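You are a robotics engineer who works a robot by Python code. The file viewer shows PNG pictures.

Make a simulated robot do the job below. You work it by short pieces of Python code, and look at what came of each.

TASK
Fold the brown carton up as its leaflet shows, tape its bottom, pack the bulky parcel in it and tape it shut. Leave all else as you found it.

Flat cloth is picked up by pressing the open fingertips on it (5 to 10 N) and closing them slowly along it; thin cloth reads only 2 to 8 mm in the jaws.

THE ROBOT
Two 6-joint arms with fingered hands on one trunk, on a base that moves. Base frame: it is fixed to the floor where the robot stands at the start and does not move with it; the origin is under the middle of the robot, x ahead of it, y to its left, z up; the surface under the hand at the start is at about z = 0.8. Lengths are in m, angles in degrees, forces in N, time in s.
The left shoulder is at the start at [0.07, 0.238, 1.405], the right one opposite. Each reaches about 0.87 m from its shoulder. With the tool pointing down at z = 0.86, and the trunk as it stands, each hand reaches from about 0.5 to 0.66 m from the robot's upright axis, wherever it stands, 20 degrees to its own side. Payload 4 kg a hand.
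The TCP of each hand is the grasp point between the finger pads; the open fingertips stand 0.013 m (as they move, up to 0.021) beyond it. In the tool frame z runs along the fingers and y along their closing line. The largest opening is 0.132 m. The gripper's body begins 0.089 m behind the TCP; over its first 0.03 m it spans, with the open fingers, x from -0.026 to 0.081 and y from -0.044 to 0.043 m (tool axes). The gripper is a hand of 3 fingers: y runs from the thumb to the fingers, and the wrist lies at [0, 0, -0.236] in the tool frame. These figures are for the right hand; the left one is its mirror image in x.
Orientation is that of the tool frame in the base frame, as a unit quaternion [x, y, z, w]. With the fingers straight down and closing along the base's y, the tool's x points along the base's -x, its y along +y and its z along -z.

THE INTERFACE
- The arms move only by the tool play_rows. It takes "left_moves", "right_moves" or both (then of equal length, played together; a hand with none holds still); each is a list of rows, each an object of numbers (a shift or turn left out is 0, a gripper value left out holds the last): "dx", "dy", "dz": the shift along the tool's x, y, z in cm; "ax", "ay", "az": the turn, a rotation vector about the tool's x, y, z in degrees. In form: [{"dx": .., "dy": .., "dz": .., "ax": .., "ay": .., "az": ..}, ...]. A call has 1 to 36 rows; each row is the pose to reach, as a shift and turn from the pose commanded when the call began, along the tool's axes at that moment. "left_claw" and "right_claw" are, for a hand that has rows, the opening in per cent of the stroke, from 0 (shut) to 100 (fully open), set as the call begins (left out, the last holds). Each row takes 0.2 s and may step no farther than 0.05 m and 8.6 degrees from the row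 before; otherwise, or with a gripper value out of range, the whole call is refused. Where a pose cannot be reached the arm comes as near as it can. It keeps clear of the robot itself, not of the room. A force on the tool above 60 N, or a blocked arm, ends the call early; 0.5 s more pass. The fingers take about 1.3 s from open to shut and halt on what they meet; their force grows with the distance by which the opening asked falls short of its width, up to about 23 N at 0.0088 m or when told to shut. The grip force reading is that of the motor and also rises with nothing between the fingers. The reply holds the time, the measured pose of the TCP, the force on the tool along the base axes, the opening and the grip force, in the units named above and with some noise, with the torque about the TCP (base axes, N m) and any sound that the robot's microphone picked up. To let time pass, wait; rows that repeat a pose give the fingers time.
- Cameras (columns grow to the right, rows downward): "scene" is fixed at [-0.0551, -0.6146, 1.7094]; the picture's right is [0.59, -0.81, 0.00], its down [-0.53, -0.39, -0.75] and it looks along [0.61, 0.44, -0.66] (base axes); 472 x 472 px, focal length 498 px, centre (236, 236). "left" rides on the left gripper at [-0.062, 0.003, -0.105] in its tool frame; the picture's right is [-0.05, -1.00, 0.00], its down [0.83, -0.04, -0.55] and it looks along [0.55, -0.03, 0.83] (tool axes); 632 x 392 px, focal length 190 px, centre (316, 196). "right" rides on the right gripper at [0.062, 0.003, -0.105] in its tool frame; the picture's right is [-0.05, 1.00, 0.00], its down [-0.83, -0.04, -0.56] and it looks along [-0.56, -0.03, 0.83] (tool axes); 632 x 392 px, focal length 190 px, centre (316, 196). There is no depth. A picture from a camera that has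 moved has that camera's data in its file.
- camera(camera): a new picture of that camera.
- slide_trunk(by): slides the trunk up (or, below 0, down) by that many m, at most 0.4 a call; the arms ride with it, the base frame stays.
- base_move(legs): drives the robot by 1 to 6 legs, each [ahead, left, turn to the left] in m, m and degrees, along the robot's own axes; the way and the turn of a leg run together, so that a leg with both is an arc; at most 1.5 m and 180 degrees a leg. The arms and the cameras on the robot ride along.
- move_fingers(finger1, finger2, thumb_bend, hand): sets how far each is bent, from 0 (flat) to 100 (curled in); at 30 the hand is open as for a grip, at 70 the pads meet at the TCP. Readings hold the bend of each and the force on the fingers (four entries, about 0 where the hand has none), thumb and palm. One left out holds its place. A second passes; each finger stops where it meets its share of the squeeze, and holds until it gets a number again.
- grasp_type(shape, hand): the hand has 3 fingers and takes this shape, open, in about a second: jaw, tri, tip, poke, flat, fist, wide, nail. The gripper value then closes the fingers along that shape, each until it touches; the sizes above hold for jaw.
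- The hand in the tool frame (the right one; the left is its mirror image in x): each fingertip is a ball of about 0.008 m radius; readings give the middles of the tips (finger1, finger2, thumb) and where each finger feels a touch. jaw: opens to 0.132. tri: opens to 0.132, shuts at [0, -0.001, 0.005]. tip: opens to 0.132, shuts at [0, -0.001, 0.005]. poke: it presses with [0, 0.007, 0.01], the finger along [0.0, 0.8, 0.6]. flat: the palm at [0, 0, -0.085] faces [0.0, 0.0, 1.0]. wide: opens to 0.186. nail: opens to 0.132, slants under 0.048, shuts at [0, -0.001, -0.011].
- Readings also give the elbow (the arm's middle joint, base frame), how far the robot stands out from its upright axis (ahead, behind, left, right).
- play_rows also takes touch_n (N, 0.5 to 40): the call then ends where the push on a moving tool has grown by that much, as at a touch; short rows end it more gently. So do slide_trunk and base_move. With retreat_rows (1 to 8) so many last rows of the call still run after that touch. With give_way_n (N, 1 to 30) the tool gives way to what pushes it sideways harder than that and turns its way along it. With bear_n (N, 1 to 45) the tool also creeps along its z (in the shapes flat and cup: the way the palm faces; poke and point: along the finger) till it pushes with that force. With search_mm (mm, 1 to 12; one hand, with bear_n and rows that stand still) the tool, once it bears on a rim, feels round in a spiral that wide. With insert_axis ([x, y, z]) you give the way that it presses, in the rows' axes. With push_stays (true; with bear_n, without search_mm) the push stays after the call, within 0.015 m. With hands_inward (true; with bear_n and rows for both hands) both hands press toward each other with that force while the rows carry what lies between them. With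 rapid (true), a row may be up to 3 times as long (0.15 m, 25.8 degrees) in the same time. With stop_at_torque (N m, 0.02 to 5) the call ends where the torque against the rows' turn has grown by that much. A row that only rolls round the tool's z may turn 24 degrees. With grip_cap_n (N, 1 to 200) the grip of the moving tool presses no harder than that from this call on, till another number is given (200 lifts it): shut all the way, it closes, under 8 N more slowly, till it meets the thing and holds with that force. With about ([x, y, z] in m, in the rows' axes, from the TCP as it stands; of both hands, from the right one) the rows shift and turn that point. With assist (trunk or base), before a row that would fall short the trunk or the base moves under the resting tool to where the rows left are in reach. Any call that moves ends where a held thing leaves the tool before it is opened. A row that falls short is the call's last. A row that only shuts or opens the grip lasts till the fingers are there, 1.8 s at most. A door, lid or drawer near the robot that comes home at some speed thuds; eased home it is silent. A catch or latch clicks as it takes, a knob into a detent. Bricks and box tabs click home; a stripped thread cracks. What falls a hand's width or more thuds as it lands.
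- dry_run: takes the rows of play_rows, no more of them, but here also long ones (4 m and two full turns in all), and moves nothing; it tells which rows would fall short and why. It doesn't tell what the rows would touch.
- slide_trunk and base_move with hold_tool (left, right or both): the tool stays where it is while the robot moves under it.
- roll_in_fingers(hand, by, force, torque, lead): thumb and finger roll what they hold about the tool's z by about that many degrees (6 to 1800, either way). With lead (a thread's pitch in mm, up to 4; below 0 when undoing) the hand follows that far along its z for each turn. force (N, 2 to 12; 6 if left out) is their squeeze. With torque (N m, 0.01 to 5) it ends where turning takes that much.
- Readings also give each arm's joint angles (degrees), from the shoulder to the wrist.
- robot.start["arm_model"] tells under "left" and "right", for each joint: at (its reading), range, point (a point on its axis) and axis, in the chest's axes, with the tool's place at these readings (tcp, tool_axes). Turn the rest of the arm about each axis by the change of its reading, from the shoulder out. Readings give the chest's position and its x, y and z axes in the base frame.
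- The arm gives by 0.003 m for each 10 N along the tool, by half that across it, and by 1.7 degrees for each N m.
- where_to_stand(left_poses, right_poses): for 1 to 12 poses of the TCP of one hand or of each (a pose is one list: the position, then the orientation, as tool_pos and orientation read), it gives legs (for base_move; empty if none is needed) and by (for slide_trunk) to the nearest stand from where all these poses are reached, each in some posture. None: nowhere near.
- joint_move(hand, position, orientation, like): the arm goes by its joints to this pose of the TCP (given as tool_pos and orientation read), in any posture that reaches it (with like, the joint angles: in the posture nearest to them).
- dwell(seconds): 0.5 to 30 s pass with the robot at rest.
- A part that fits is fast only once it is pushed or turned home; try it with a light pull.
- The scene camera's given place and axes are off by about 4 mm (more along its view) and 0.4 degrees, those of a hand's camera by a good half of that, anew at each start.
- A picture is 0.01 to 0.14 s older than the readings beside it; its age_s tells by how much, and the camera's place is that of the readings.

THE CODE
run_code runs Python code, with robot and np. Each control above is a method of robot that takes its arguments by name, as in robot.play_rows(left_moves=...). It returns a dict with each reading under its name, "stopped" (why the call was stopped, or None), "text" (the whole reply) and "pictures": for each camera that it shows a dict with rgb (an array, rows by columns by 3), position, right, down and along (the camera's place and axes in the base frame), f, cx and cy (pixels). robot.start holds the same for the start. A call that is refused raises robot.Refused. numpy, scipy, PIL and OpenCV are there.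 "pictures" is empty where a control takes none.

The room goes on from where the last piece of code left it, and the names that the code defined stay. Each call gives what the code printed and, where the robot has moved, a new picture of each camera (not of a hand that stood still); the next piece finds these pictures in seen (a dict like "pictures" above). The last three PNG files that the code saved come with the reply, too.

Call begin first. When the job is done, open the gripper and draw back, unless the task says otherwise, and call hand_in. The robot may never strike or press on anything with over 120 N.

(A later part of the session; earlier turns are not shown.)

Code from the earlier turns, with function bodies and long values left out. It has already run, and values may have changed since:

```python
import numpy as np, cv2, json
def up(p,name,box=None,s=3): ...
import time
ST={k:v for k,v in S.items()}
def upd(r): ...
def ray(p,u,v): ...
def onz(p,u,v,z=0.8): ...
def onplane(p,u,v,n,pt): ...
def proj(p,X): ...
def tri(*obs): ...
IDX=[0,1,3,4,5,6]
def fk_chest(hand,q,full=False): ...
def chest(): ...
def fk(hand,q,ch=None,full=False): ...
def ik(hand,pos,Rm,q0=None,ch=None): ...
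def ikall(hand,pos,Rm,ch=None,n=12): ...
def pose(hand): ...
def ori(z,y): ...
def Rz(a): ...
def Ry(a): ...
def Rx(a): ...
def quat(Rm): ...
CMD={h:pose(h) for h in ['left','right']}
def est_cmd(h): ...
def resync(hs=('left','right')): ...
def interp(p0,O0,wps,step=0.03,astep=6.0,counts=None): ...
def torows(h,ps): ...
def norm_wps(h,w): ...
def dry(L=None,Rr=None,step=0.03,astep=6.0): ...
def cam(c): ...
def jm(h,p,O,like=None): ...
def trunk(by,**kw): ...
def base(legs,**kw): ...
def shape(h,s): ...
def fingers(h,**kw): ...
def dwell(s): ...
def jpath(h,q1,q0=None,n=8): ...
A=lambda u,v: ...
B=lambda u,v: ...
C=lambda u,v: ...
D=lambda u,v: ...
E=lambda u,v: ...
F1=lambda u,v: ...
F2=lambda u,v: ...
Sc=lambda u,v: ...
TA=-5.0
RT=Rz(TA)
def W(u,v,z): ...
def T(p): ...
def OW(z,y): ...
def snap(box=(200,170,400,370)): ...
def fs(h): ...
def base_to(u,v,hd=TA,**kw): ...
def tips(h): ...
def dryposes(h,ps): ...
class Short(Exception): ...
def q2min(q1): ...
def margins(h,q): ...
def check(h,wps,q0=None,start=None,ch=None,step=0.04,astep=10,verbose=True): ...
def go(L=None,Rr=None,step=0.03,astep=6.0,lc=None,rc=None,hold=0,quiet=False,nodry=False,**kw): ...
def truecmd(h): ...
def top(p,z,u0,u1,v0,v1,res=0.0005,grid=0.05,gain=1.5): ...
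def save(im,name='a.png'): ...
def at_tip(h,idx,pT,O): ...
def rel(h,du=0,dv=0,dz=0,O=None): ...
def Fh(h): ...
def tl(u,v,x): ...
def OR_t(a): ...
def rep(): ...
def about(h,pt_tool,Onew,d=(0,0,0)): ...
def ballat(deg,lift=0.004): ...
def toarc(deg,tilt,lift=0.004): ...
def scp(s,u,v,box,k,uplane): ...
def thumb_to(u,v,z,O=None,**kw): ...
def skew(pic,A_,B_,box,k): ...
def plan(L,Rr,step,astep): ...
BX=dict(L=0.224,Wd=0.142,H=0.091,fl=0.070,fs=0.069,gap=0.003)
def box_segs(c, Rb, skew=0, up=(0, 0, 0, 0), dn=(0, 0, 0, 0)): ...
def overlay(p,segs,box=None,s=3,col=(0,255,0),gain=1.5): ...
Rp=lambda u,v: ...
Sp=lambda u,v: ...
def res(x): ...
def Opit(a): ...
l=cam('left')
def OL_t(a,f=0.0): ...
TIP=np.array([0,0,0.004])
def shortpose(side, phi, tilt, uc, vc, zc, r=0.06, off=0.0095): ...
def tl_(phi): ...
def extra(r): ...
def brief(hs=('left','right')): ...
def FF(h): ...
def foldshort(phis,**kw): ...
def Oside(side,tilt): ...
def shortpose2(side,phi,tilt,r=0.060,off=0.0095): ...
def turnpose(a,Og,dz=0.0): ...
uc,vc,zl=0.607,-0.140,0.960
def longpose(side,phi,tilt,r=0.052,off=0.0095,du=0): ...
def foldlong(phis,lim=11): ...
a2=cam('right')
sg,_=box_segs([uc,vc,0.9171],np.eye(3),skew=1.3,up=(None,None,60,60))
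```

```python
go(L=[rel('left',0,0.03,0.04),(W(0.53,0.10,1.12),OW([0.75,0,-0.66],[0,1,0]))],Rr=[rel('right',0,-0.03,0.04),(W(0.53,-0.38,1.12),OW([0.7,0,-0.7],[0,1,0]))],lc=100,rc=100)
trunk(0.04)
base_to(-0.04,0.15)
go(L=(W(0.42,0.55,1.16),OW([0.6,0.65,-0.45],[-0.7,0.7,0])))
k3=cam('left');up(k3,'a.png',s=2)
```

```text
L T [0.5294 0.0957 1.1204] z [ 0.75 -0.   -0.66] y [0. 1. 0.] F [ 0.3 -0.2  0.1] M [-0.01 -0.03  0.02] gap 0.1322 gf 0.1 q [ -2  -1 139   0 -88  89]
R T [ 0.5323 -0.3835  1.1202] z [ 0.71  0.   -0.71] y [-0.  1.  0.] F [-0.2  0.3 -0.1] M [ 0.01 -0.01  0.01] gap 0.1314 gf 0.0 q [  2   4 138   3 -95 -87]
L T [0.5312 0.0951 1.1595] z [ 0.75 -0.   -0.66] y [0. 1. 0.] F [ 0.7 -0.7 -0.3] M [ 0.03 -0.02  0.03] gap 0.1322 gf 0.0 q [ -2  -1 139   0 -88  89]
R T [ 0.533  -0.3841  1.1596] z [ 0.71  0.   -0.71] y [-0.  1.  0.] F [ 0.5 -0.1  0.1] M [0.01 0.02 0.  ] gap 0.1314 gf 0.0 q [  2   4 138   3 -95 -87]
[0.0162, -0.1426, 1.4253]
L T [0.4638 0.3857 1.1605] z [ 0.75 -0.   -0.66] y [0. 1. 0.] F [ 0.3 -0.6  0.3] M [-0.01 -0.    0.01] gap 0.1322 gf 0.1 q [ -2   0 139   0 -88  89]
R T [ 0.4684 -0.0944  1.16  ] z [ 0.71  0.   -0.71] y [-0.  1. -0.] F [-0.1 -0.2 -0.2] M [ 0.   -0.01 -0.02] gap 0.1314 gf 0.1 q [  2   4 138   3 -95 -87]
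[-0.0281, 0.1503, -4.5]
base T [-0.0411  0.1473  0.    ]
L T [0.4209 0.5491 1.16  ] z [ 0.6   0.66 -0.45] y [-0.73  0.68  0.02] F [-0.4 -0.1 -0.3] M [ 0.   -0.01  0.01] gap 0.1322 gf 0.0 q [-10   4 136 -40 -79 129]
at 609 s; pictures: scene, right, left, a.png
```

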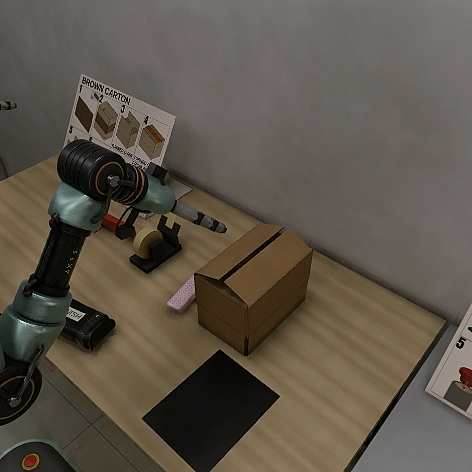

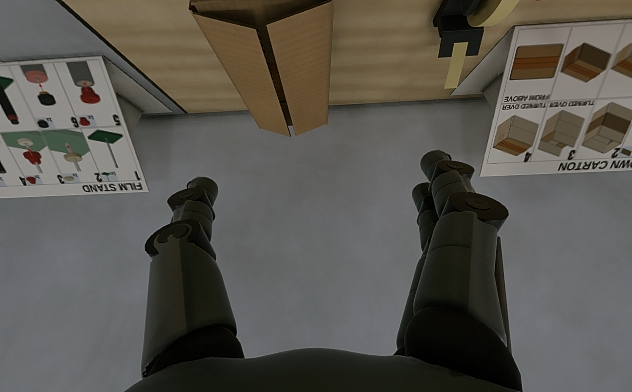

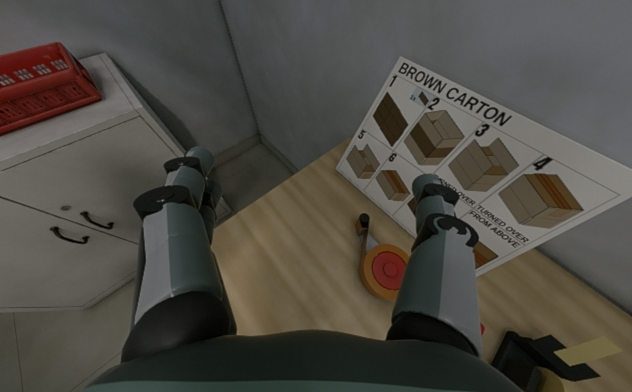

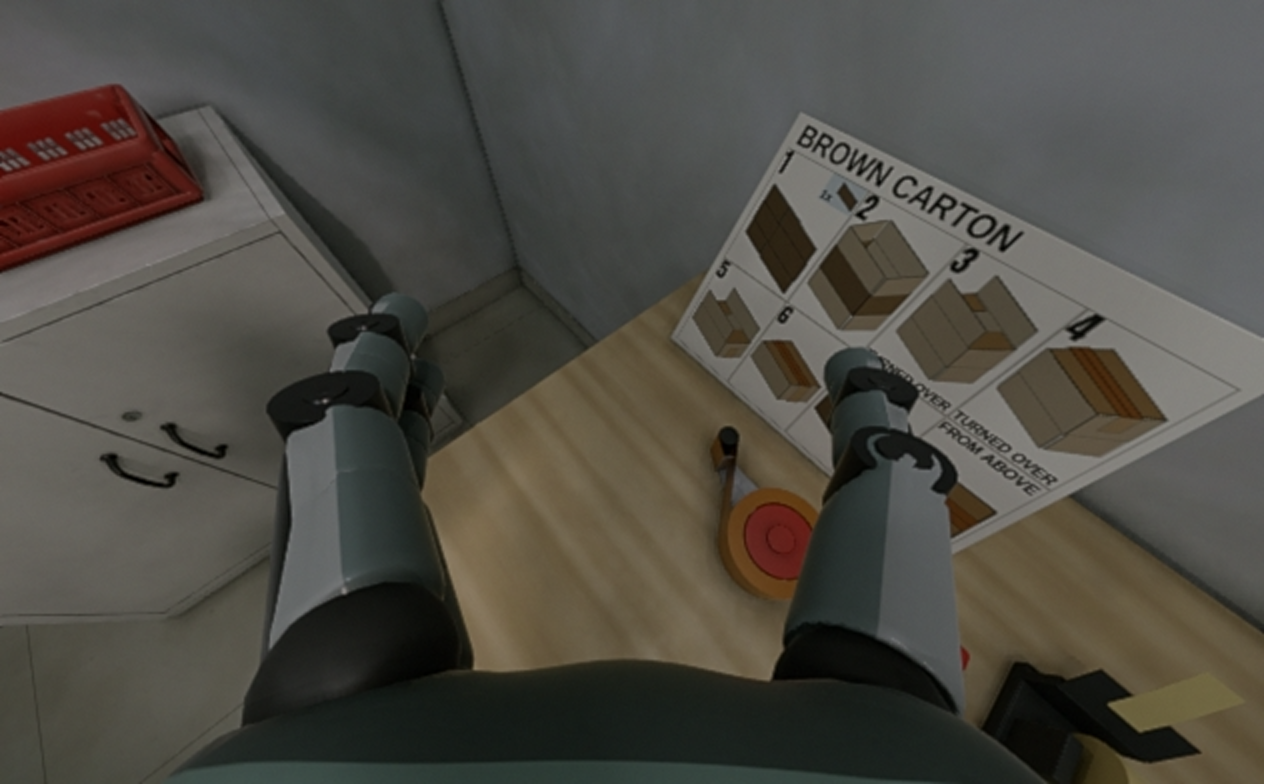

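```python
print('cab floor',T(onz(k3,170/2,614/2,0.0)),T(onz(k3,275/2,545/2,0.0)),T(onz(k3,462/2,420/2,0.0)),'room corner',T(onz(k3,520/2,287/2,0.0)))
print('cab top corner',T(onplane(k3,283/2,220/2,W(0,1,0),onz(k3,462/2,420/2,0.0))))
s=seen['scene']
for z in(0.2,0.3): print('base rim',[T(onz(s,u,v,z)).round(3) for u,v in [(0,455),(25,440),(50,442),(75,470)]])
# gun data in T
HUB=T([0.5724,0.3889,0.827]);ROL=T([0.6306,0.4962,0.827]);print(HUB,ROL)
print('hub now',T(onz(k3,782/2,538/2,0.855)))
print('blade',[onz(*A(762,658),z) for z in(0.85,0.853)],[onz(*B(620,362),z) for z in (0.85,0.853)],onz(*B(622,458),0.803), onz(*A(834,611),0.851))
```

```text
cab floor [-0.571   1.3171  0.    ] [-0.2988  1.3158  0.    ] [0.3327 1.3201 0.    ] room corner [0.854  1.7331 0.    ]
cab top corner [0.3211 1.3201 0.8217]
base rim [array([0.06 , 0.392, 0.2  ]), array([0.136, 0.377, 0.2  ]), array([0.184, 0.312, 0.2  ]), array([0.183, 0.18 , 0.2  ])]
base rim [array([0.056, 0.325, 0.3  ]), array([0.127, 0.311, 0.3  ]), array([0.172, 0.25 , 0.3  ]), array([0.171, 0.127, 0.3  ])]
[0.5363 0.4373 0.827 ] [0.585  0.5493 0.827 ]
hub now [0.5379 0.4371 0.855 ]
blade [array([0.6015, 0.4876, 0.85  ]), array([0.6012, 0.488 , 0.853 ])] [array([0.6064, 0.4844, 0.85  ]), array([0.6041, 0.484 , 0.853 ])] [0.6055 0.4834 0.803 ] [0.6157 0.4757 0.851 ]
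at 609 s; pictures: none, as the robot has not moved
```

```python
go(L=(W(0.46,0.41,1.16),OW([0.75,0,-0.66],[0,1,0])),quiet=True)
base_to(-0.04,0.43)
base([[0,0,25]])
def yang(a): return np.array([np.cos(np.radians(a)),np.sin(np.radians(a)),0])
Opick=ori([0,0,-1],yang(160))
hubB=np.array([0.5730,0.3888,0])
w=[(hubB+[-0.04,-0.02,1.05],ori([0.3,0.1,-0.95],yang(135))),(hubB+[0,0,0.93],Opick)]
check('right',w+[(hubB+[0,0,0.82],Opick)])
go(Rr=w)
pk=cam('right');save(top(pk,0.851,0.42,0.68,0.22,0.60,res=0.0004))
```

```text
L T [0.463  0.693  1.1602] z [ 0.75 -0.   -0.66] y [ 0.  1. -0.] F [-0.1  0.3  0. ] M [-0.05 -0.   -0.05] gap 0.1322 gf 0.0 q [ -3  14 140   9 -87 100]
R T [0.47   0.1876 1.1594] z [ 0.71 -0.   -0.71] y [ 0.  1. -0.] F [-0.6 -0.5  0.1] M [-0.01  0.01  0.  ] gap 0.1314 gf 0.0 q [  2   4 138   3 -95 -87]
[0.0015, 0.4306, -5.2]
base T [-0.036   0.4291  0.    ]
L T [0.3041 0.8795 1.1591] z [ 0.68  0.31 -0.66] y [-0.42  0.91 -0.  ] F [ 1.4 -0.3 -0.5] M [-0.01  0.02 -0.04] gap 0.1322 gf 0.2 q [ -3  14 140   9 -87 100]
R T [0.5244 0.4264 1.16  ] z [ 0.64  0.3  -0.71] y [-0.42  0.91 -0.  ] F [-0.2  0.7  0.2] M [-0.03  0.01  0.  ] gap 0.1314 gf 0.1 q [  2   4 138   3 -95 -87]
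[0.0041, 0.4296, 20.4]
right end q [  22.    0.   58.    0.  -80. -140.] err 0.00 jump 12 min|q6| 80 {'body': 10, 'elb': 10, 'q6': 7}
R T [0.541  0.4357 0.9295] z [-0.  0. -1.] y [-0.97  0.26  0.  ] F [ 0.1 -0.9 -0.4] M [ 0.   -0.02  0.01] gap 0.1314 gf 0.1 q [  20    1   82    1 -101 -140]
at 619 s; pictures: scene, right, left, a.png
```

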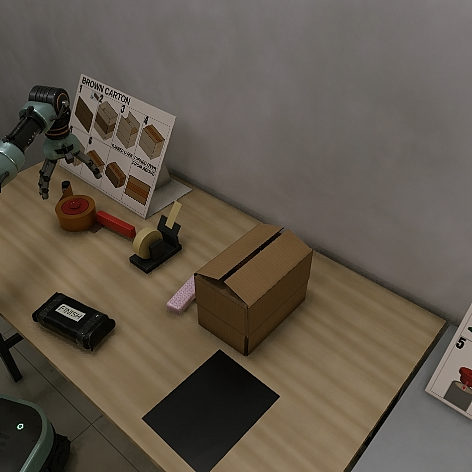

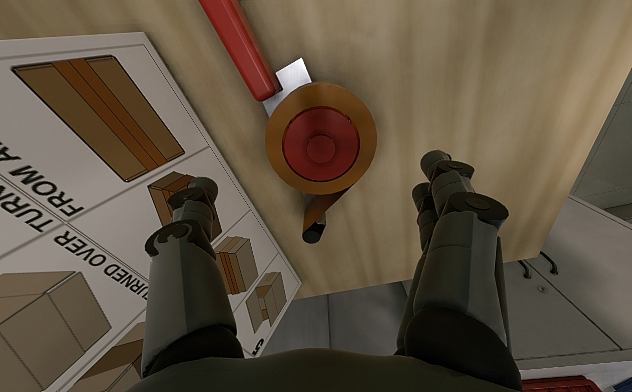

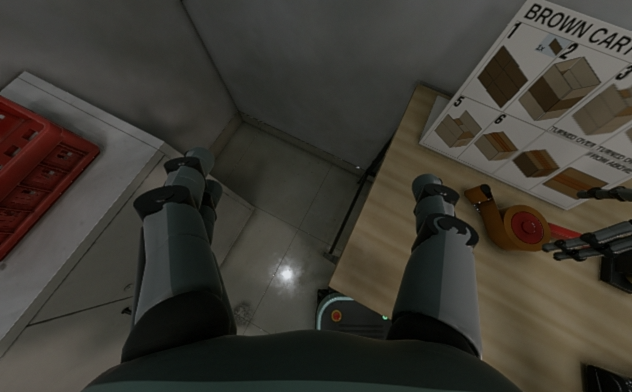

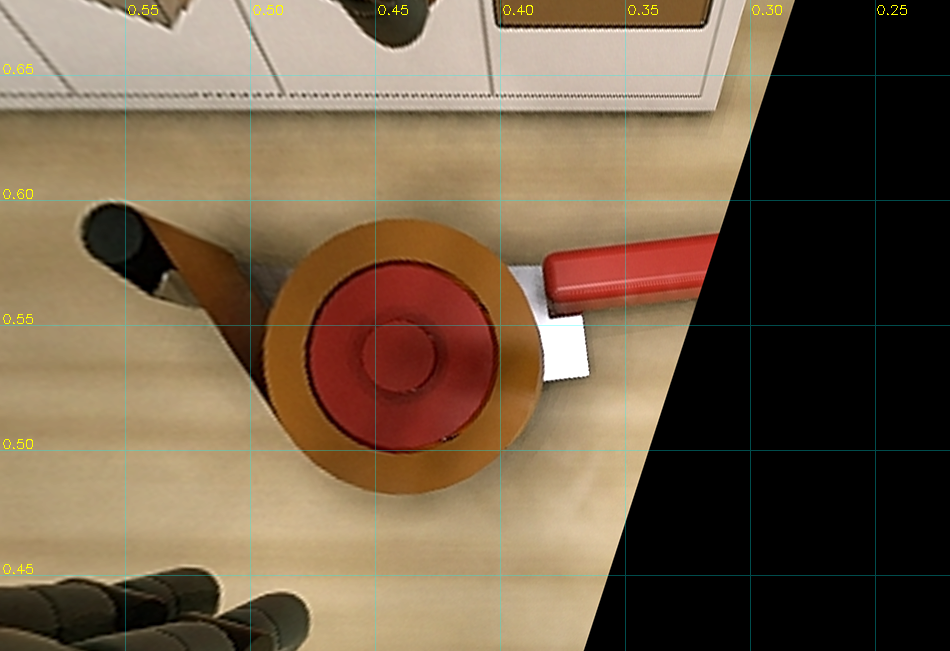

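```python
hubB=W(0.5372,0.4385,0)
go(Rr=(hubB+[0,0,0.875],Opick),step=0.015,quiet=True)
go(Rr=(hubB+[0,0,0.827],Opick),step=0.004,touch_n=2.5)
go(Rr=(None,None),rc=0,hold=6,grip_cap_n=200);dwell(0.7);fs('right');brief(['right'])
print([l for l in ST['text'].split('\n') if 'touch' in l])
```

```text
R T [0.5379 0.4384 0.8272] z [ 0.  0. -1.] y [-0.97  0.26 -0.  ] F [-0.1 -0.3 -0.1] M [ 0.02 -0.01 -0.02] gap 0.1314 gf 0.0 q [  21    0   61    0  -82 -140]
R T [0.5383 0.4379 0.8272] z [-0.  0. -1.] y [-0.97  0.26  0.  ] F [ 0.8 -0.1  0.1] M [0.02 0.09 0.01] gap 0.1013 gf 22.7 q [  21    0   61    0  -82 -140]
right jaw tips [[0.012, 0.0585, 0.0056], [-0.0123, 0.0582, 0.0052], [-0.0005, -0.0586, 0.0045]] bend [39.0, 39.0, 40.0] ff [10.1, 11.8, 0.0, 0.0, 23.2, 0.0] gap 0.1013
R T [0.5383 0.438  0.8272] z [-0.  0. -1.] y [-0.97  0.26  0.  ] F [0.4 0.  0.7] M [-0.03  0.11  0.05] gap 0.1013 gf 23.0 q [  21    0   61    0  -82 -140]
['right_touch: [[0.0104, 0.0553, 0.0059], [-0.0116, 0.053, 0.0049], [-0.0004, -0.0517, 0.0045]]']
at 626 s; pictures: scene, right
```

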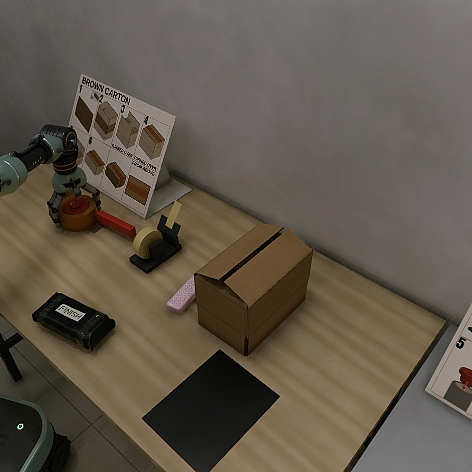

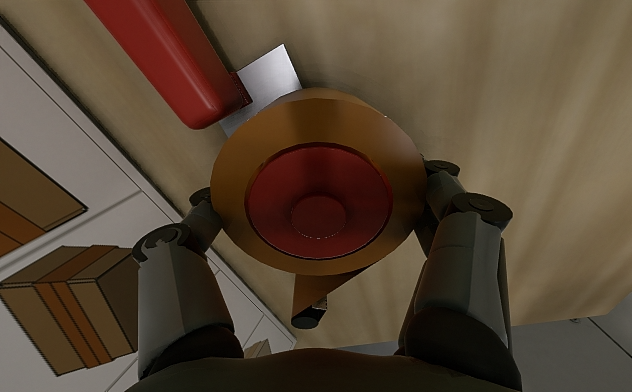

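```python
r0=cam('right')
go(Rr=(None,Rz(5)@Opick),astep=2,hold=3)
r1=cam('right')
go(Rr=(None,Opick),astep=2,quiet=True)
go(Rr=rel('right',0,0,0.02),step=0.004,hold=6);fs('right')
print([l for l in ST['text'].split('\n') if 'touch' in l])
r2=cam('right')
up(np.hstack([r['rgb'][0:360,130:450] for r in (r0,r1,r2)]),'a.png',s=1.6)
```

```text
R T [0.5361 0.437  0.8271] z [-0. -0. -1.] y [-0.98  0.18  0.  ] F [-1.1 -0.5 -1. ] M [ 0.   -0.03 -0.05] gap 0.1016 gf 23.0 q [  21    0   61    0  -82 -145]
R T [0.5375 0.4367 0.8487] z [-0.  0. -1.] y [-0.97  0.26  0.  ] F [-0.1 -0.2 -3.8] M [ 0.04  0.02 -0.01] gap 0.1015 gf 22.8 q [  20    0   67    0  -87 -140]
right jaw tips [[0.0116, 0.0604, 0.0056], [-0.0124, 0.0591, 0.005], [-0.0003, -0.0575, 0.0035]] bend [39.0, 39.0, 40.0] ff [10.3, 12.1, 0.1, 0.0, 22.4, 0.0] gap 0.1015
['right_touch: [[0.0102, 0.0544, 0.0063], [-0.0114, 0.0538, 0.0053], [0.0005, -0.0513, 0.0041]]']
at 631 s; pictures: scene, right, a.png
```

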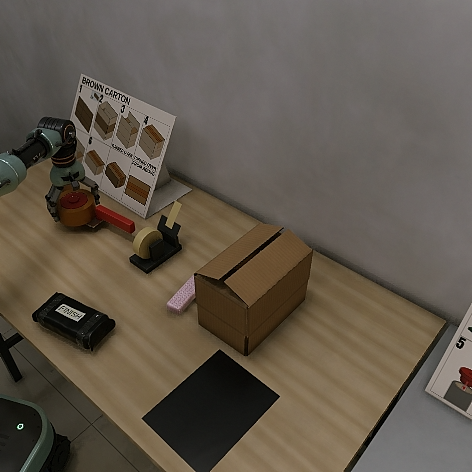

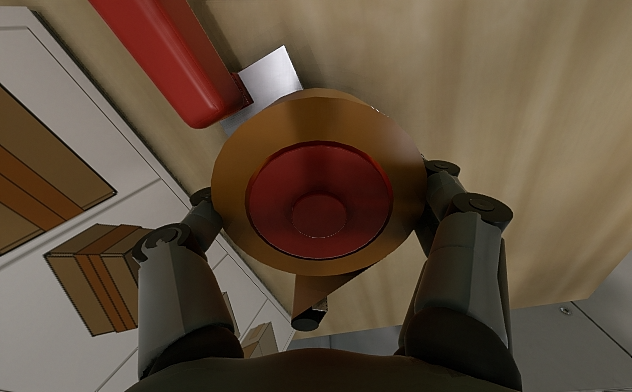

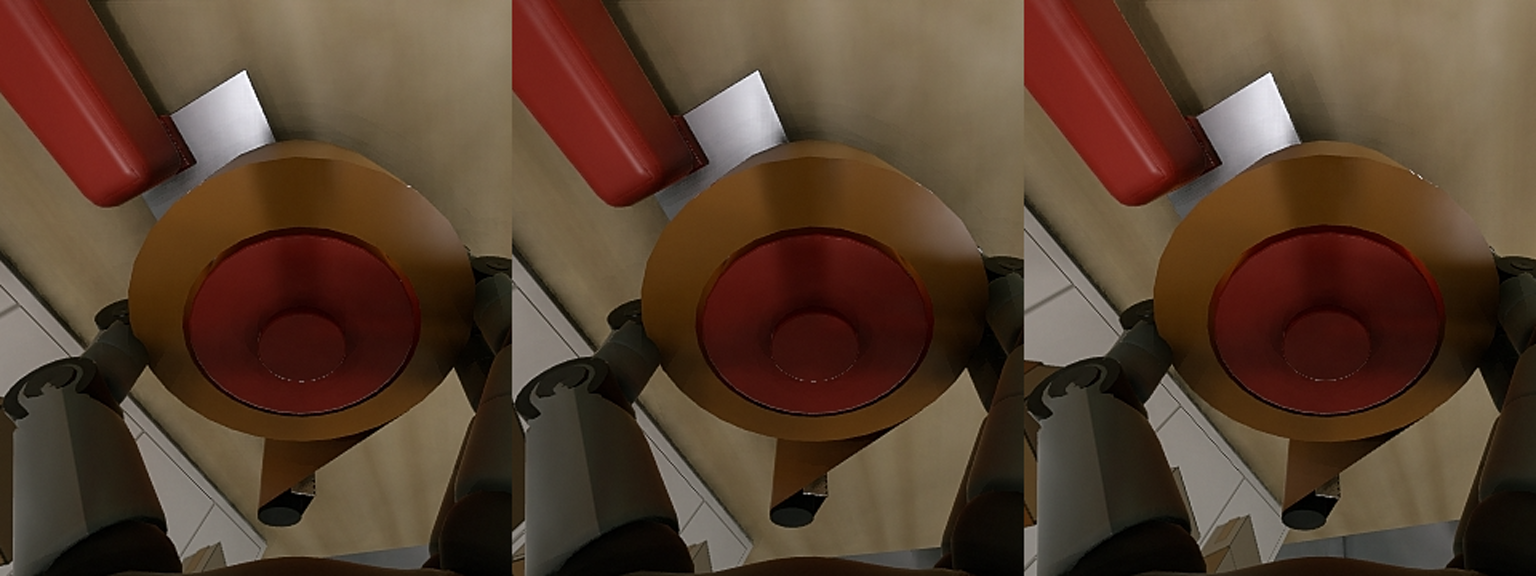

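```python
p_g=W(0.5383,0.438,0.8272)
rol_l=onz(r0,130+280/1.6,516/1.6,0.852);hub_l=onz(r0,130+302/1.6,347/1.6,0.855)
print(T(rol_l),T(hub_l))
def intool(X,p=p_g,O=Opick): return O.T@(np.array(X)-p)
ROLt=intool([*W(0.5858,0.5505,0)[:2],0.827]);HUBt=intool(W(0.5375,0.4385,0.827))
BLt=ROLt+Opick.T@np.array([-0.027,-0.0107,0]);HANt=ROLt+Opick.T@np.array([-0.025,-0.30,0])
print(ROLt,HUBt,BLt,HANt)
GUN_HOME=(p_g.copy(),Opick.copy())
O1=ori([0.25,0.1,-0.96],yang(160))
go(Rr=[(p_g+[0,0,0.09],Opick),(p_g+W(-0.02,-0.01,0.225),O1)],step=0.015,astep=3)
base([[0,0,-25]])
```

```text
[0.5888 0.5598 0.852 ] [0.5381 0.4411 0.855 ]
[-0.121  -0.0168  0.0002] [-0.0003  0.0009  0.0002] [-0.1017  0.0049  0.0002] [ 0.1695 -0.0959  0.0002]
R T [0.5203 0.4257 1.0515] z [ 0.24  0.12 -0.96] y [-0.94  0.29 -0.19] F [-0.4 -1.4 -3.8] M [0.05 0.   0.02] gap 0.1015 gf 23.2 q [  11    2  115    3 -110 -138]
L T [0.4606 0.6959 1.1593] z [ 0.75  0.01 -0.66] y [-0.  1.  0.] F [ 0.6 -0.   0.6] M [-0.01  0.01  0.02] gap 0.1322 gf 0.0 q [ -3  14 140   9 -87 100]
R T [0.4665 0.194  1.0512] z [ 0.27  0.01 -0.96] y [-0.73  0.65 -0.2 ] F [ 0.5 -0.5 -3.3] M [ 0.04 -0.02  0.03] gap 0.101 gf 22.7 q [  11    2  115    2 -110 -138]
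[0.0013, 0.4336, -4.5]
at 637 s; pictures: scene, right, left
```

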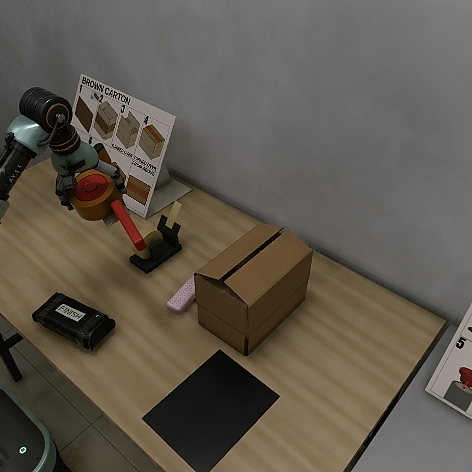

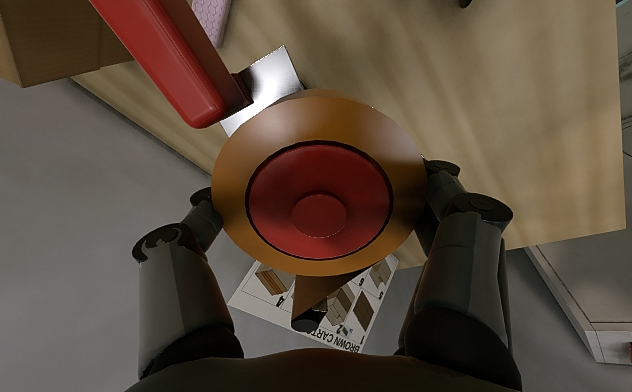

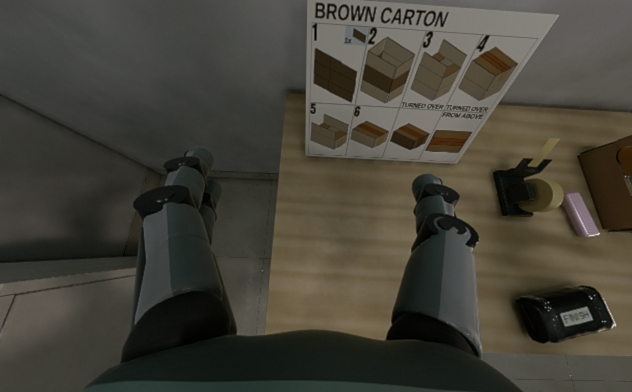

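```python
def Ogun(al):
    c,s_=np.cos(np.radians(al)),np.sin(np.radians(al))
    M=np.c_[[-s_,0,-c],[c,0,-s_],[0,-1,0]]
    return RT@M@Opick
def gunpose(u,v,z,al):
    O=Ogun(al);return (W(u,v,z)-O@ROLt,O)
def gunpts(p=None,O=None):
    if p is None:p,O=pose('right')
    return {k:T(p+O@x) for k,x in dict(rol=ROLt,hub=HUBt,blade=BLt,han=HANt).items()}
def segd(x,a,b):
    t=np.clip((x-a)@(b-a)/((b-a)@(b-a)),0,1);return np.linalg.norm(x-a-t*(b-a))
def guncheck(w,q0=None,start=None,ch=None,every=3):
    ps,_=interp(*(start or CMD['right']),norm_wps('right',w),0.04,8)
    q=np.array(ST['right_joint angles']) if q0 is None else q0
    for i,(p,O) in enumerate(ps):
        q,e=ik('right',p,O,q,ch)
        if i%every==0 or i==len(ps)-1:
            _,_,pts=fk('right',q,ch,True);g=gunpts(p,O);hb=p+O@HANt
            print(q[IDX].round(0),'e%.1f'%e,'rol',g['rol'].round(2),'han',g['han'].round(2),'d_fore %.2f d_up %.2f'%(segd(hb,pts[3],pts[5]),segd(hb,pts[1],pts[3])),'body %.0f'%margins('right',q)['body'])
    return q
wt=[(W(0.50,0.30,1.09),OW([0.3,0.45,-0.85],[-0.1,1,0.5])),gunpose(0.50,0.42,1.0,45),gunpose(0.48,0.42,1.02,90)]
guncheck(wt)
```

```text
[  13.    2.  113.    6. -112. -130.] e0.0 rol [0.57 0.28 1.09] han [0.42 0.02 1.03] d_fore 0.28 d_up 0.33 body 12
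[  17.    2.  110.   17. -112. -107.] e0.0 rol [0.6  0.28 1.11] han [0.38 0.1  1.01] d_fore 0.24 d_up 0.27 body 12
[  17.    1.  109.   26. -107.  -85.] e0.0 rol [0.61 0.28 1.12] han [0.35 0.19 1.  ] d_fore 0.21 d_up 0.24 body 11
[  20.    3.  103.   40. -106.  -66.] e0.0 rol [0.61 0.29 1.1 ] han [0.32 0.27 1.02] d_fore 0.19 d_up 0.21 body 13
[  22.    5.   94.   57. -105.  -50.] e0.0 rol [0.59 0.31 1.06] han [0.29 0.33 1.07] d_fore 0.19 d_up 0.21 body 16
[  21.    6.   86.   72. -101.  -37.] e0.0 rol [0.57 0.34 1.03] han [0.28 0.37 1.13] d_fore 0.21 d_up 0.24 body 16
[ 18.   4.  81.  85. -95. -27.] e0.0 rol [0.53 0.39 1.01] han [0.29 0.41 1.19] d_fore 0.24 d_up 0.27 body 14
[ 17.   2.  76.  92. -90. -14.] e0.0 rol [0.5  0.42 1.  ] han [0.33 0.42 1.25] d_fore 0.27 d_up 0.31 body 12
[ 25.   2.  67.  92. -90.   6.] e0.0 rol [0.49 0.42 1.01] han [0.43 0.42 1.3 ] d_fore 0.29 d_up 0.37 body 13
[ 30.   2.  59.  92. -90.  19.] e0.0 rol [0.48 0.42 1.02] han [0.51 0.42 1.32] d_fore 0.30 d_up 0.40 body 14
at 637 s; pictures: none, as the robot has not moved
```

```python
go(Rr=wt,step=0.02,astep=5,hold=3);fs('right')
print(gunpts())
w=[(W(0.47,0.56,1.12),OW([0.45,-0.85,0.1],[0.88,0.47,0]))]
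check('left',w)
```

```text
R T [0.5372 0.4197 1.1262] z [-0.  1.  0.] y [ 0.94  0.   -0.34] F [ 0.  -0.4 -3.2] M [ 0.   -0.01  0.  ] gap 0.1009 gf 22.9 q [ 29   2  60  92 -90  19]
right jaw tips [[0.012, 0.0587, 0.0072], [-0.0122, 0.0575, 0.0066], [-0.0009, -0.0569, 0.0044]] bend [39.0, 39.0, 40.0] ff [9.4, 12.5, 0.1, 0.0, 20.3, 0.1] gap 0.1009
{'rol': array([0.4804, 0.42  , 1.0181]), 'hub': array([0.5379, 0.4199, 1.1256]), 'blade': array([0.5073, 0.42  , 1.0289]), 'han': array([0.5045, 0.4196, 1.3182])}
left end q [ -3.  17.  95. 113. -61.  -2.] err 0.00 jump 26 min|q6| 35 {'elb': 4}
at 647 s; pictures: scene, right
```

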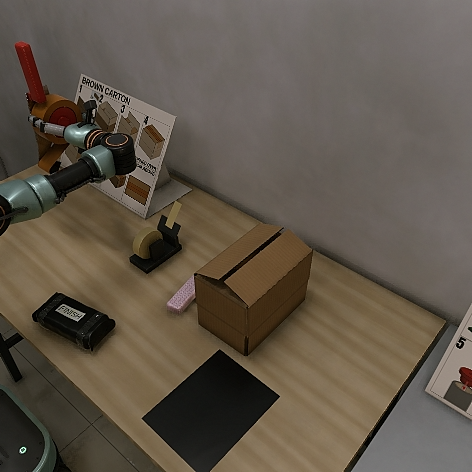

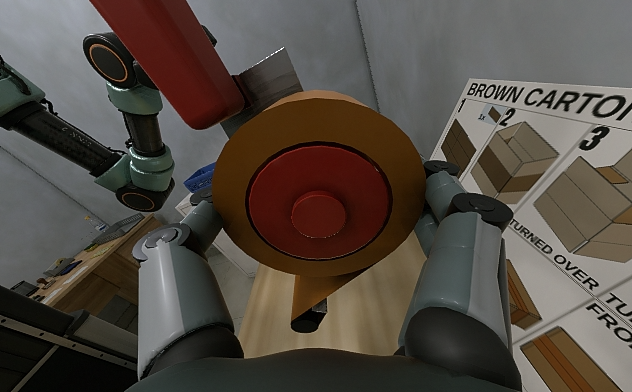

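```python
w=[(W(0.47,0.66,1.10),OW([0.75,-0.5,-0.3],[0.55,0.83,0])),(W(0.47,0.52,1.05),OW([0.45,-0.85,0.0],[0.88,0.47,0]))]
check('left',w);go(L=w)
def gun_segs(p=None,O=None):
    if p is None:p,O=pose('right')
    sg=[]
    def circ(c,r,n=20):
        a=np.linspace(0,2*np.pi,n+1);P=[p+O@(c+r*np.array([np.cos(t),np.sin(t),0])) for t in a];return list(zip(P[:-1],P[1:]))
    for dz in(-0.025,0.025):
        sg+=circ(ROLt+[0,0,dz],0.011,12)+circ(HUBt+[0,0,dz],0.055)
    sg.append((p+O@(BLt+[0,0,-0.025]),p+O@(BLt+[0,0,0.025])))
    return sg
v1=cam('left');v2=cam('right')
save(np.hstack([overlay(v1,gun_segs(),(200,60,440,300),3.5),overlay(v2,gun_segs(),(200,120,440,360),3.5)]))
```

```text
left end q [ -2.   9.  87. 101. -63.  -6.] err 0.00 jump 26 min|q6| 30 {'elb': 5}
L T [0.4722 0.5204 1.0478] z [ 0.46 -0.89  0.01] y [ 0.89  0.46 -0.  ] F [ 0.4  0.  -0.7] M [ 0.04  0.02 -0.01] gap 0.1322 gf 0.0 q [ -2   9  87 102 -64  -6]
at 650 s; pictures: scene, left, a.png
```

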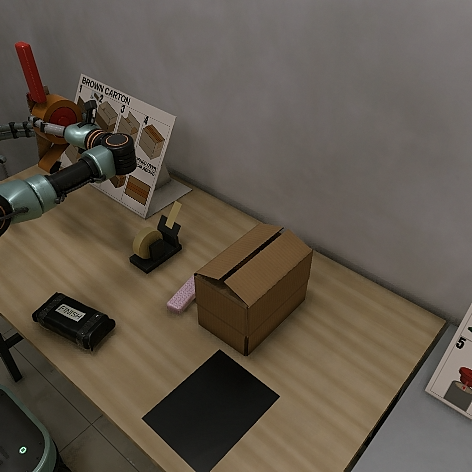

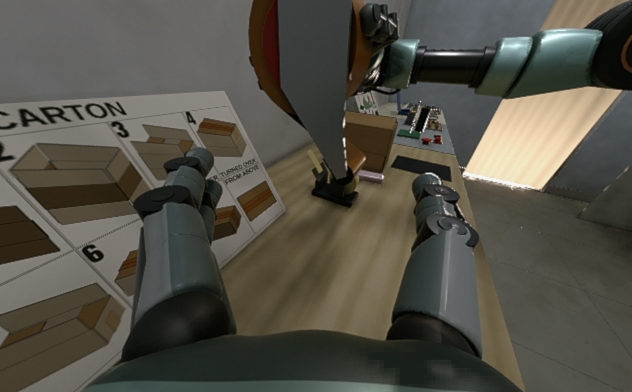

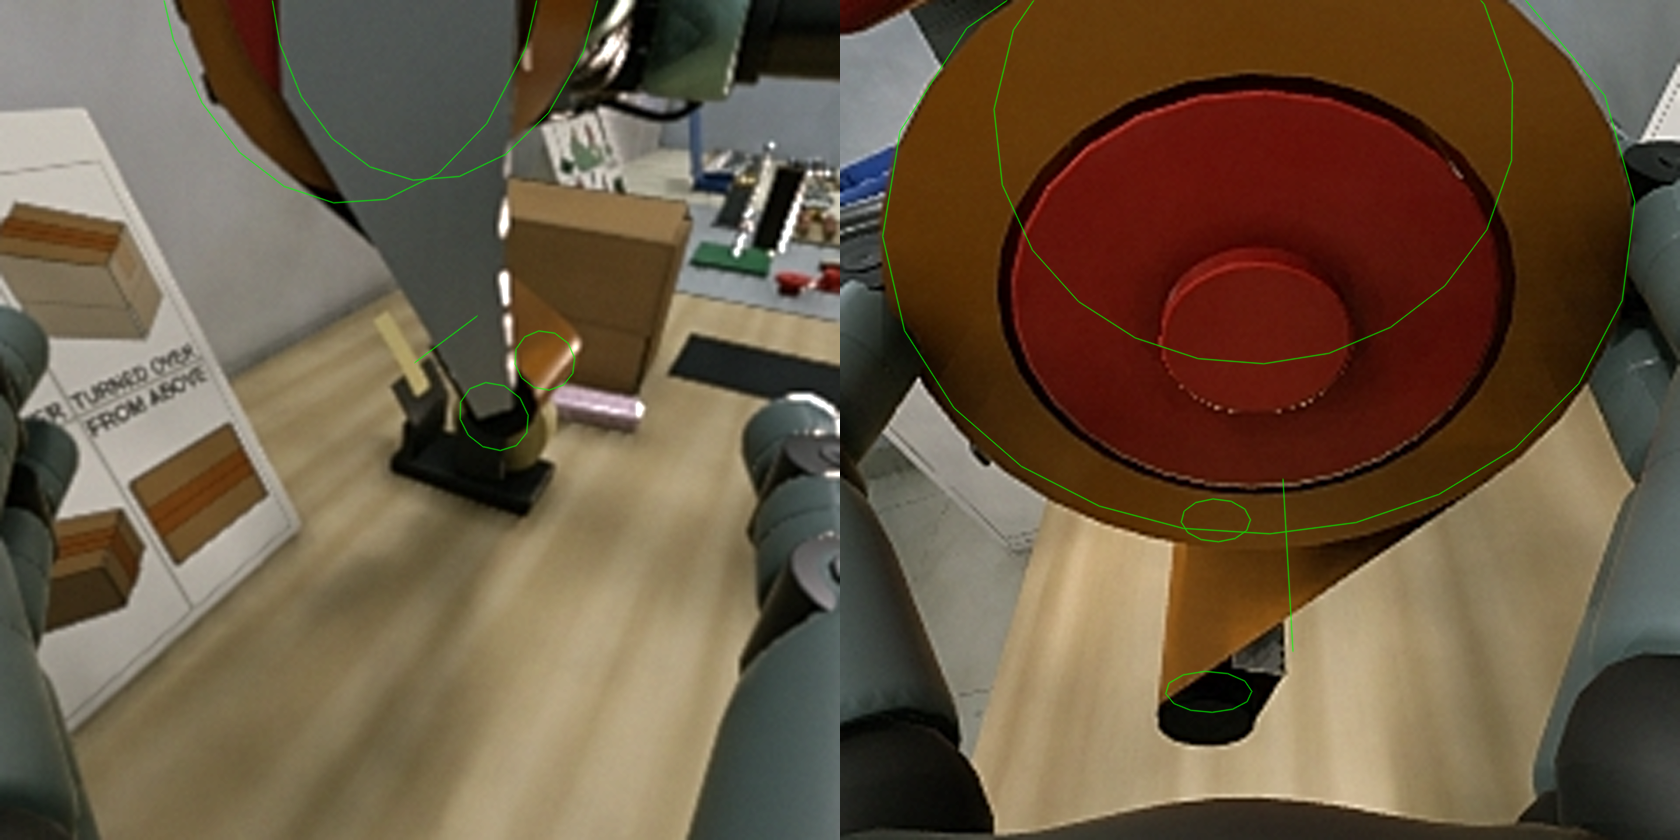

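```python
ROLt=np.array([-0.121,-0.0168,-0.003]);BLt=ROLt+Opick.T@np.array([-0.027,-0.0107,0])
def chest_at(u,v,psi,z):
    A_=Rz(TA+psi);return W(u,v,z)+A_@np.array([0.004,0,0]),A_
def Ohold(tilt,yaw): return RT@Rz(yaw)@RT.T@OL_t(tilt)
def holdpose(u,v,z,tilt=50,yaw=20):
    O=Ohold(tilt,yaw);return (W(u,v,z)-O@np.array([0,0.001,0.004]),O)
def mm(h,pz,ch,q0):
    q,e=ik(h,*pz,q0,ch);m=margins(h,q);return min(m['body']*3,m['elb'],m['q6']*1.5,m['q7'],m['q5'])-e*20,q
qR0=np.array([50,0,0,30,90,-90,20.]);qL0=np.array([30,0,0,70,40,-90,90.])
def score(u,v,psi,z,yaw,ztop):
    ch=chest_at(u,v,psi,z)
    r=[mm('right',gunpose(0.7313,-0.14,ztop-0.04,92),ch,qR0)[0],mm('right',gunpose(0.68,-0.14,ztop+0.011,90),ch,qR0)[0],
       mm('left',holdpose(0.635,-0.156,ztop+0.008,50,yaw),ch,qL0)[0],mm('left',holdpose(0.635,-0.156,ztop+0.05,50,yaw),ch,qL0)[0]]
    return min(r),np.round(r)
t0_=time.time();res_=[]
for u in(0.10,0.14):
  for v in(-0.17,-0.14):
    for psi in(0,6,12):
      for z in(1.22,1.29,1.35):
        for yaw in(0,15):
            s_,r_=score(u,v,psi,z,yaw,0.9645);res_.append((round(s_,1),u,v,psi,z,yaw,r_))
res_.sort(key=lambda x:-x[0]);print(time.time()-t0_)
for r_ in res_[:8]:print(r_)
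print([r_ for r_ in res_ if r_[2]==-0.14][:4])
```

```text
9.115486145019531
(np.float64(2.2), 0.14, -0.17, 0, 1.29, 0, array([ 2., 31.,  6.,  2.]))
(np.float64(-7.0), 0.14, -0.17, 0, 1.29, 15, array([ 2., 31., -4., -7.]))
(np.float64(-11.5), 0.14, -0.14, 0, 1.29, 0, array([  6.,  38., -11., -12.]))
(np.float64(-15.0), 0.14, -0.17, 0, 1.22, 15, array([ 31.,  33.,  -9., -15.]))
(np.float64(-16.7), 0.14, -0.17, 6, 1.35, 0, array([ -9.,  44., -14., -17.]))
(np.float64(-19.6), 0.1, -0.14, 0, 1.22, 0, array([-20.,  38.,   1.,  -9.]))
(np.float64(-19.6), 0.1, -0.14, 0, 1.22, 15, array([-20.,  38., -18., -16.]))
(np.float64(-21.0), 0.1, -0.17, 0, 1.22, 0, array([-21.,  40.,   3., -11.]))
[(np.float64(-11.5), 0.14, -0.14, 0, 1.29, 0, array([  6.,  38., -11., -12.])), (np.float64(-19.6), 0.1, -0.14, 0, 1.22, 0, array([-20.,  38.,   1.,  -9.])), (np.float64(-19.6), 0.1, -0.14, 0, 1.22, 15, array([-20.,  38., -18., -16.])), (np.float64(-21.9), 0.1, -0.14, 6, 1.29, 0, array([-22.,  41., -20., -20.]))]
at 650 s; pictures: none, as the robot has not moved
```

```python
go(L=[(W(0.47,0.66,1.10),OW([0.75,-0.5,-0.3],[0.55,0.83,0])),(W(0.50,0.66,1.14),OW([0.7,0,-0.7],[0,1,0]))],quiet=True)
w=[gunpose(0.44,0.26,1.08,90)];check('right',w);go(Rr=w,step=0.02)
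base_to(-0.045,-0.245)
shape('left','wide');dwell(1);fs('left')
Ob=OW([0.26,-0.06,-0.96],[0,1,0])
w=[(W(0.58,-0.12,1.06),Ob),(W(0.60,-0.14,1.03),Ob)]
check('left',w+[(W(0.60,-0.14,0.945),Ob)])
```

```text
right end q [ 24.  23.  74. 112. -96.  29.] err 0.00 jump 5 min|q6| 92 {}
R T [0.4981 0.2614 1.189 ] z [-0.  1.  0.] y [ 0.94  0.   -0.34] F [ 0.4 -0.2 -4.3] M [ 0.01 -0.01 -0.01] gap 0.1009 gf 23.2 q [ 24  23  74 112 -96  29]
L T [ 0.4932 -0.0057  1.1404] z [ 0.71  0.   -0.71] y [-0.  1. -0.] F [ 0.4 -0.2  0.5] M [-0.    0.03  0.03] gap 0.1322 gf 0.1 q [  4  -4 130  -2 -89  87]
R T [ 0.4945 -0.4018  1.1884] z [-0.01  1.    0.  ] y [ 0.94  0.01 -0.34] F [ 0.4 -0.7 -3.5] M [-0.   -0.07  0.  ] gap 0.1009 gf 22.5 q [ 23  23  75 112 -95  29]
[-0.0611, -0.2337, -3.9]
base T [-0.0405 -0.2381  0.    ]
left wide tips [[-0.0112, 0.1015, -0.0125], [0.0123, 0.1015, -0.0129], [0.0001, -0.1023, -0.0161]] bend [1.0, 2.0, 0.0] ff [0.0, 0.1, 0.1, 0.0, 0.0, 0.0] gap 0.186
left end q [ 35. -15.  56. -11. -77.  97.] err 0.00 jump 13 min|q6| 77 {'body': -6}
at 661 s; pictures: scene, right, left
```

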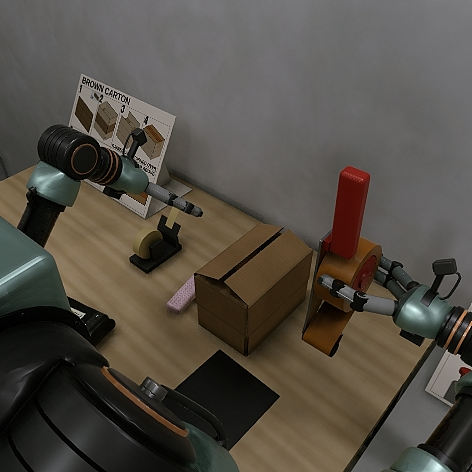

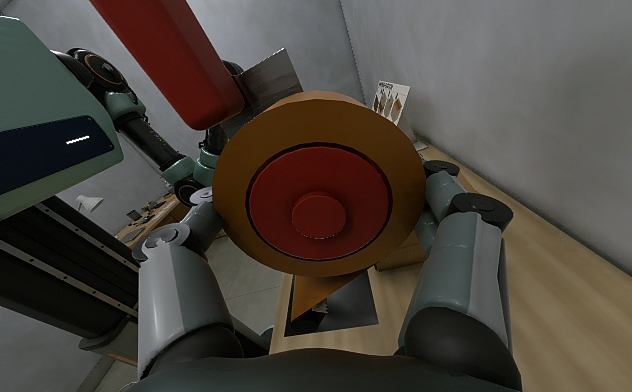

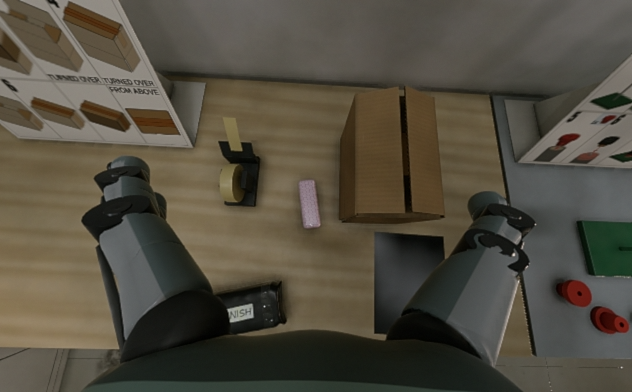

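```python
base([[0,0,-7]])
Ob=OW([0.2,0,-0.98],[0,1,0])
w=[(W(0.57,-0.09,1.07),OW([0.35,0,-0.94],[0,1,0])),(W(0.605,-0.14,1.02),Ob)]
check('left',w+[(W(0.605,-0.14,0.945),Ob)])
go(L=w)
save(top(cam('left'),0.962,0.45,0.76,-0.28,0.0))
```

```text
L T [ 0.5183 -0.0721  1.1394] z [ 0.7  -0.09 -0.71] y [ 0.12  0.99 -0.01] F [-0.  -0.8  0.5] M [-0.01 -0.    0.01] gap 0.186 gf 0.1 q [  4  -4 130  -2 -89  87]
R T [ 0.4704 -0.4645  1.1884] z [0.12 0.99 0.  ] y [ 0.93 -0.11 -0.34] F [ 0.5  0.  -4.6] M [ 0.03  0.   -0.04] gap 0.1009 gf 22.7 q [ 23  23  75 112 -95  29]
[-0.0634, -0.2254, -11.1]
left end q [ 34.  -9.  60. -10. -83. 101.] err 0.00 jump 14 min|q6| 83 {'body': 2, 'q6': 13}
L T [ 0.6002 -0.1369  1.0195] z [ 0.2   0.   -0.98] y [-0.  1.  0.] F [-0.3  0.1 -0.3] M [0.02 0.   0.  ] gap 0.186 gf 0.0 q [ 34 -10  74 -11 -97  99]
at 665 s; pictures: scene, right, left, a.png
```

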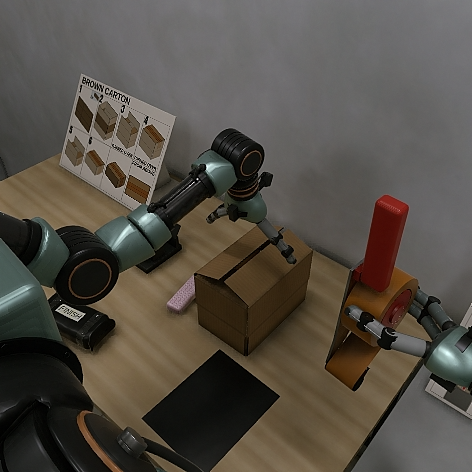

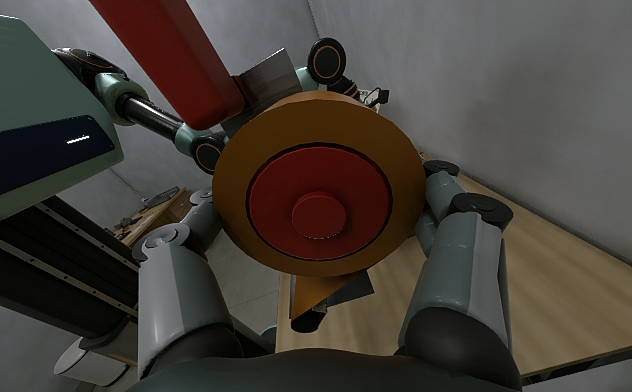

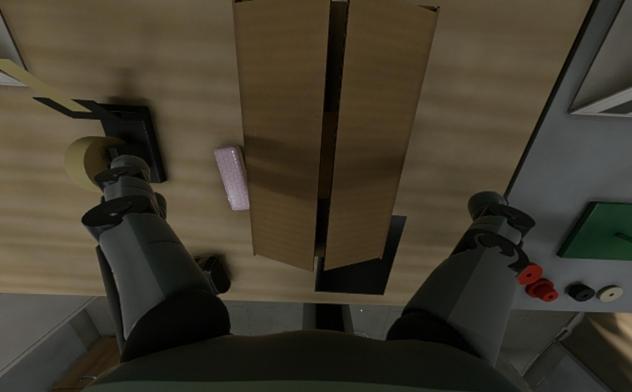

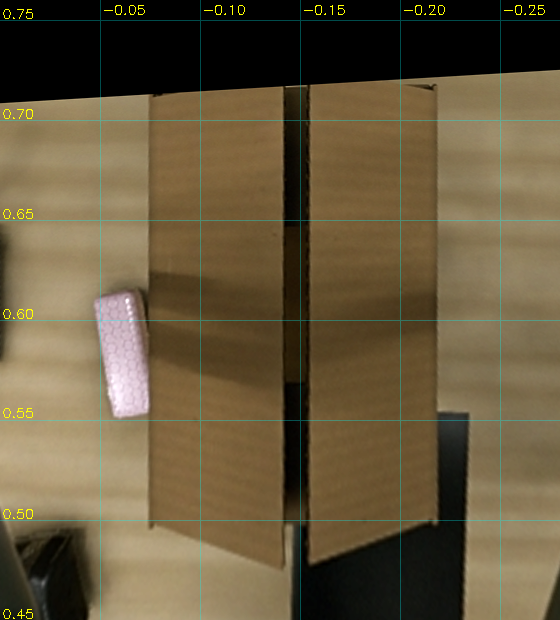

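```python
resync(['left'])
go(L=[(W(0.606,-0.146,1.0),Ob),(W(0.606,-0.146,0.946),Ob)],step=0.006,touch_n=2.5)
go(L=(None,None),lc=0,hold=7,grip_cap_n=10);dwell(0.7);fs('left');print(ST.get('left_touch'))
go(L=rel('left',0,0,0.02),step=0.004,hold=4);fs('left')
```

```text
L T [ 0.6099 -0.1488  0.9477] z [ 0.2  -0.01 -0.98] y [ 0.  1. -0.] F [ 0.3 -0.1 -0.9] M [-0.04 -0.   -0.02] gap 0.186 gf 0.0 q [ 34 -10  61 -10 -84 100]
L T [ 0.6096 -0.148   0.9479] z [ 0.2  -0.   -0.98] y [ 0.  1. -0.] F [-0.5  0.9  1.8] M [0.13 0.02 0.  ] gap 0.1524 gf 10.2 q [ 34 -10  61 -10 -84 100]
left wide tips [[-0.0125, 0.0821, -0.0004], [0.0118, 0.0833, -0.0015], [0.0005, -0.0816, 0.0005]] bend [22.0, 22.0, 22.0] ff [5.0, 4.7, 0.0, 0.0, 8.6, 0.1] gap 0.1523
[[-0.0115, 0.0742, -0.0122], [0.0122, 0.0737, -0.0152], [-0.0001, -0.073, -0.0141]]
L T [ 0.61   -0.1479  0.9667] z [ 0.2  -0.01 -0.98] y [ 0.  1. -0.] F [-0.9 -0.8 -0.3] M [ 0.01  0.01 -0.03] gap 0.1526 gf 9.4 q [ 34 -10  64 -10 -87 100]
left wide tips [[-0.0125, 0.0821, -0.0004], [0.0118, 0.0833, -0.0015], [0.0005, -0.0816, 0.0005]] bend [23.0, 22.0, 22.0] ff [4.8, 3.7, 0.0, 0.0, 8.8, 0.0] gap 0.1526
at 675 s; pictures: scene, left
```

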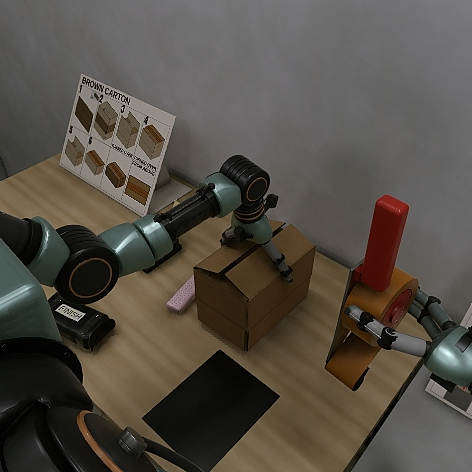

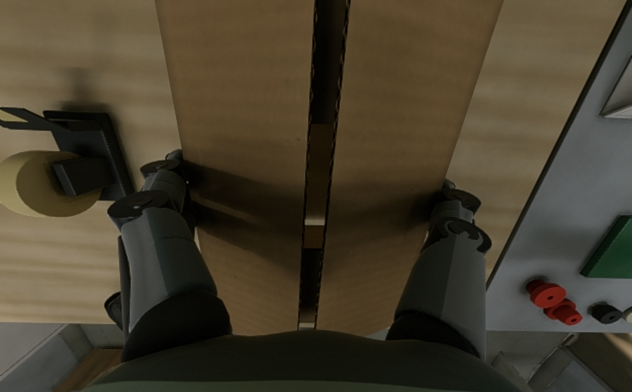

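```python
def sync(hs=('left','right')):
    dwell(0.8);resync(hs)
sync(['left'])
go(L=rel('left',0,0,0.025),step=0.005,quiet=True)
base_to(-0.22,-0.17,hd=ST['robot x, y, heading'][2]);sync()
w=[(W(0.358,-0.0675,0.975),Ob)];check('left',w)
go(L=w,step=0.01,hold=3)
s=cam('scene');l=cam('left')
save(np.hstack([top(l,0.962+0.028,0.2,0.5,-0.22,0.08),top(l,0.80,0.2,0.5,-0.30,0.15)]))
```

```text
L T [ 0.4359 -0.0901  0.9932] z [ 0.21 -0.01 -0.98] y [ 0.01  1.   -0.  ] F [ 0.8  0.2 -0.8] M [-0.01  0.05  0.  ] gap 0.1529 gf 10.0 q [ 35 -10  68 -10 -91 100]
R T [ 0.2963 -0.4062  1.1891] z [0.11 0.99 0.  ] y [ 0.93 -0.11 -0.34] F [ 0.8 -0.9 -3.8] M [ 0.03 -0.01 -0.01] gap 0.1009 gf 23.3 q [ 23  23  75 113 -95  29]
[-0.2287, -0.1573, -11.2]
base T [-0.2141 -0.1766  0.    ]
left end q [ 19. -11.  89. -13. -96.  96.] err 0.00 jump 7 min|q6| 93 {'body': -1}
Traceback (most recent call last):
  File "code93", line 8, in <module>
    go(L=w,step=0.01,hold=3)
    ~~^^^^^^^^^^^^^^^^^^^^^^
  File "code24", line 22, in go
    if 'fall short' in t: raise Short('%d rows: '%len(idx)+' | '.join(l for l in t.split('\n') if 'fall short' in l))
                          ^^^^^^^^^^^^^^^^^^^^^^^^^^^^^^^^^^^^^^^^^^^^^^^^^^^^^^^^^^^^^^^^^^^^^^^^^^^^^^^^^^^^^^^^^^^
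Short: 12 rows: left hand would fall short: row 8, 9, 10, 11, 12 (row 8: the arm would meet the robot's body; short by 0.01 m and 0.0 degrees; no clear posture reaches the last pose from here; it does with the base -0.1 m ahead and 0.0 to the left; it does with the tool turned by [-15.0, 1.0, -3.0] degrees about the base axes; with assist the robot looks for a place from which the rows are in reach)
at 680 s; pictures: scene, right, left
```

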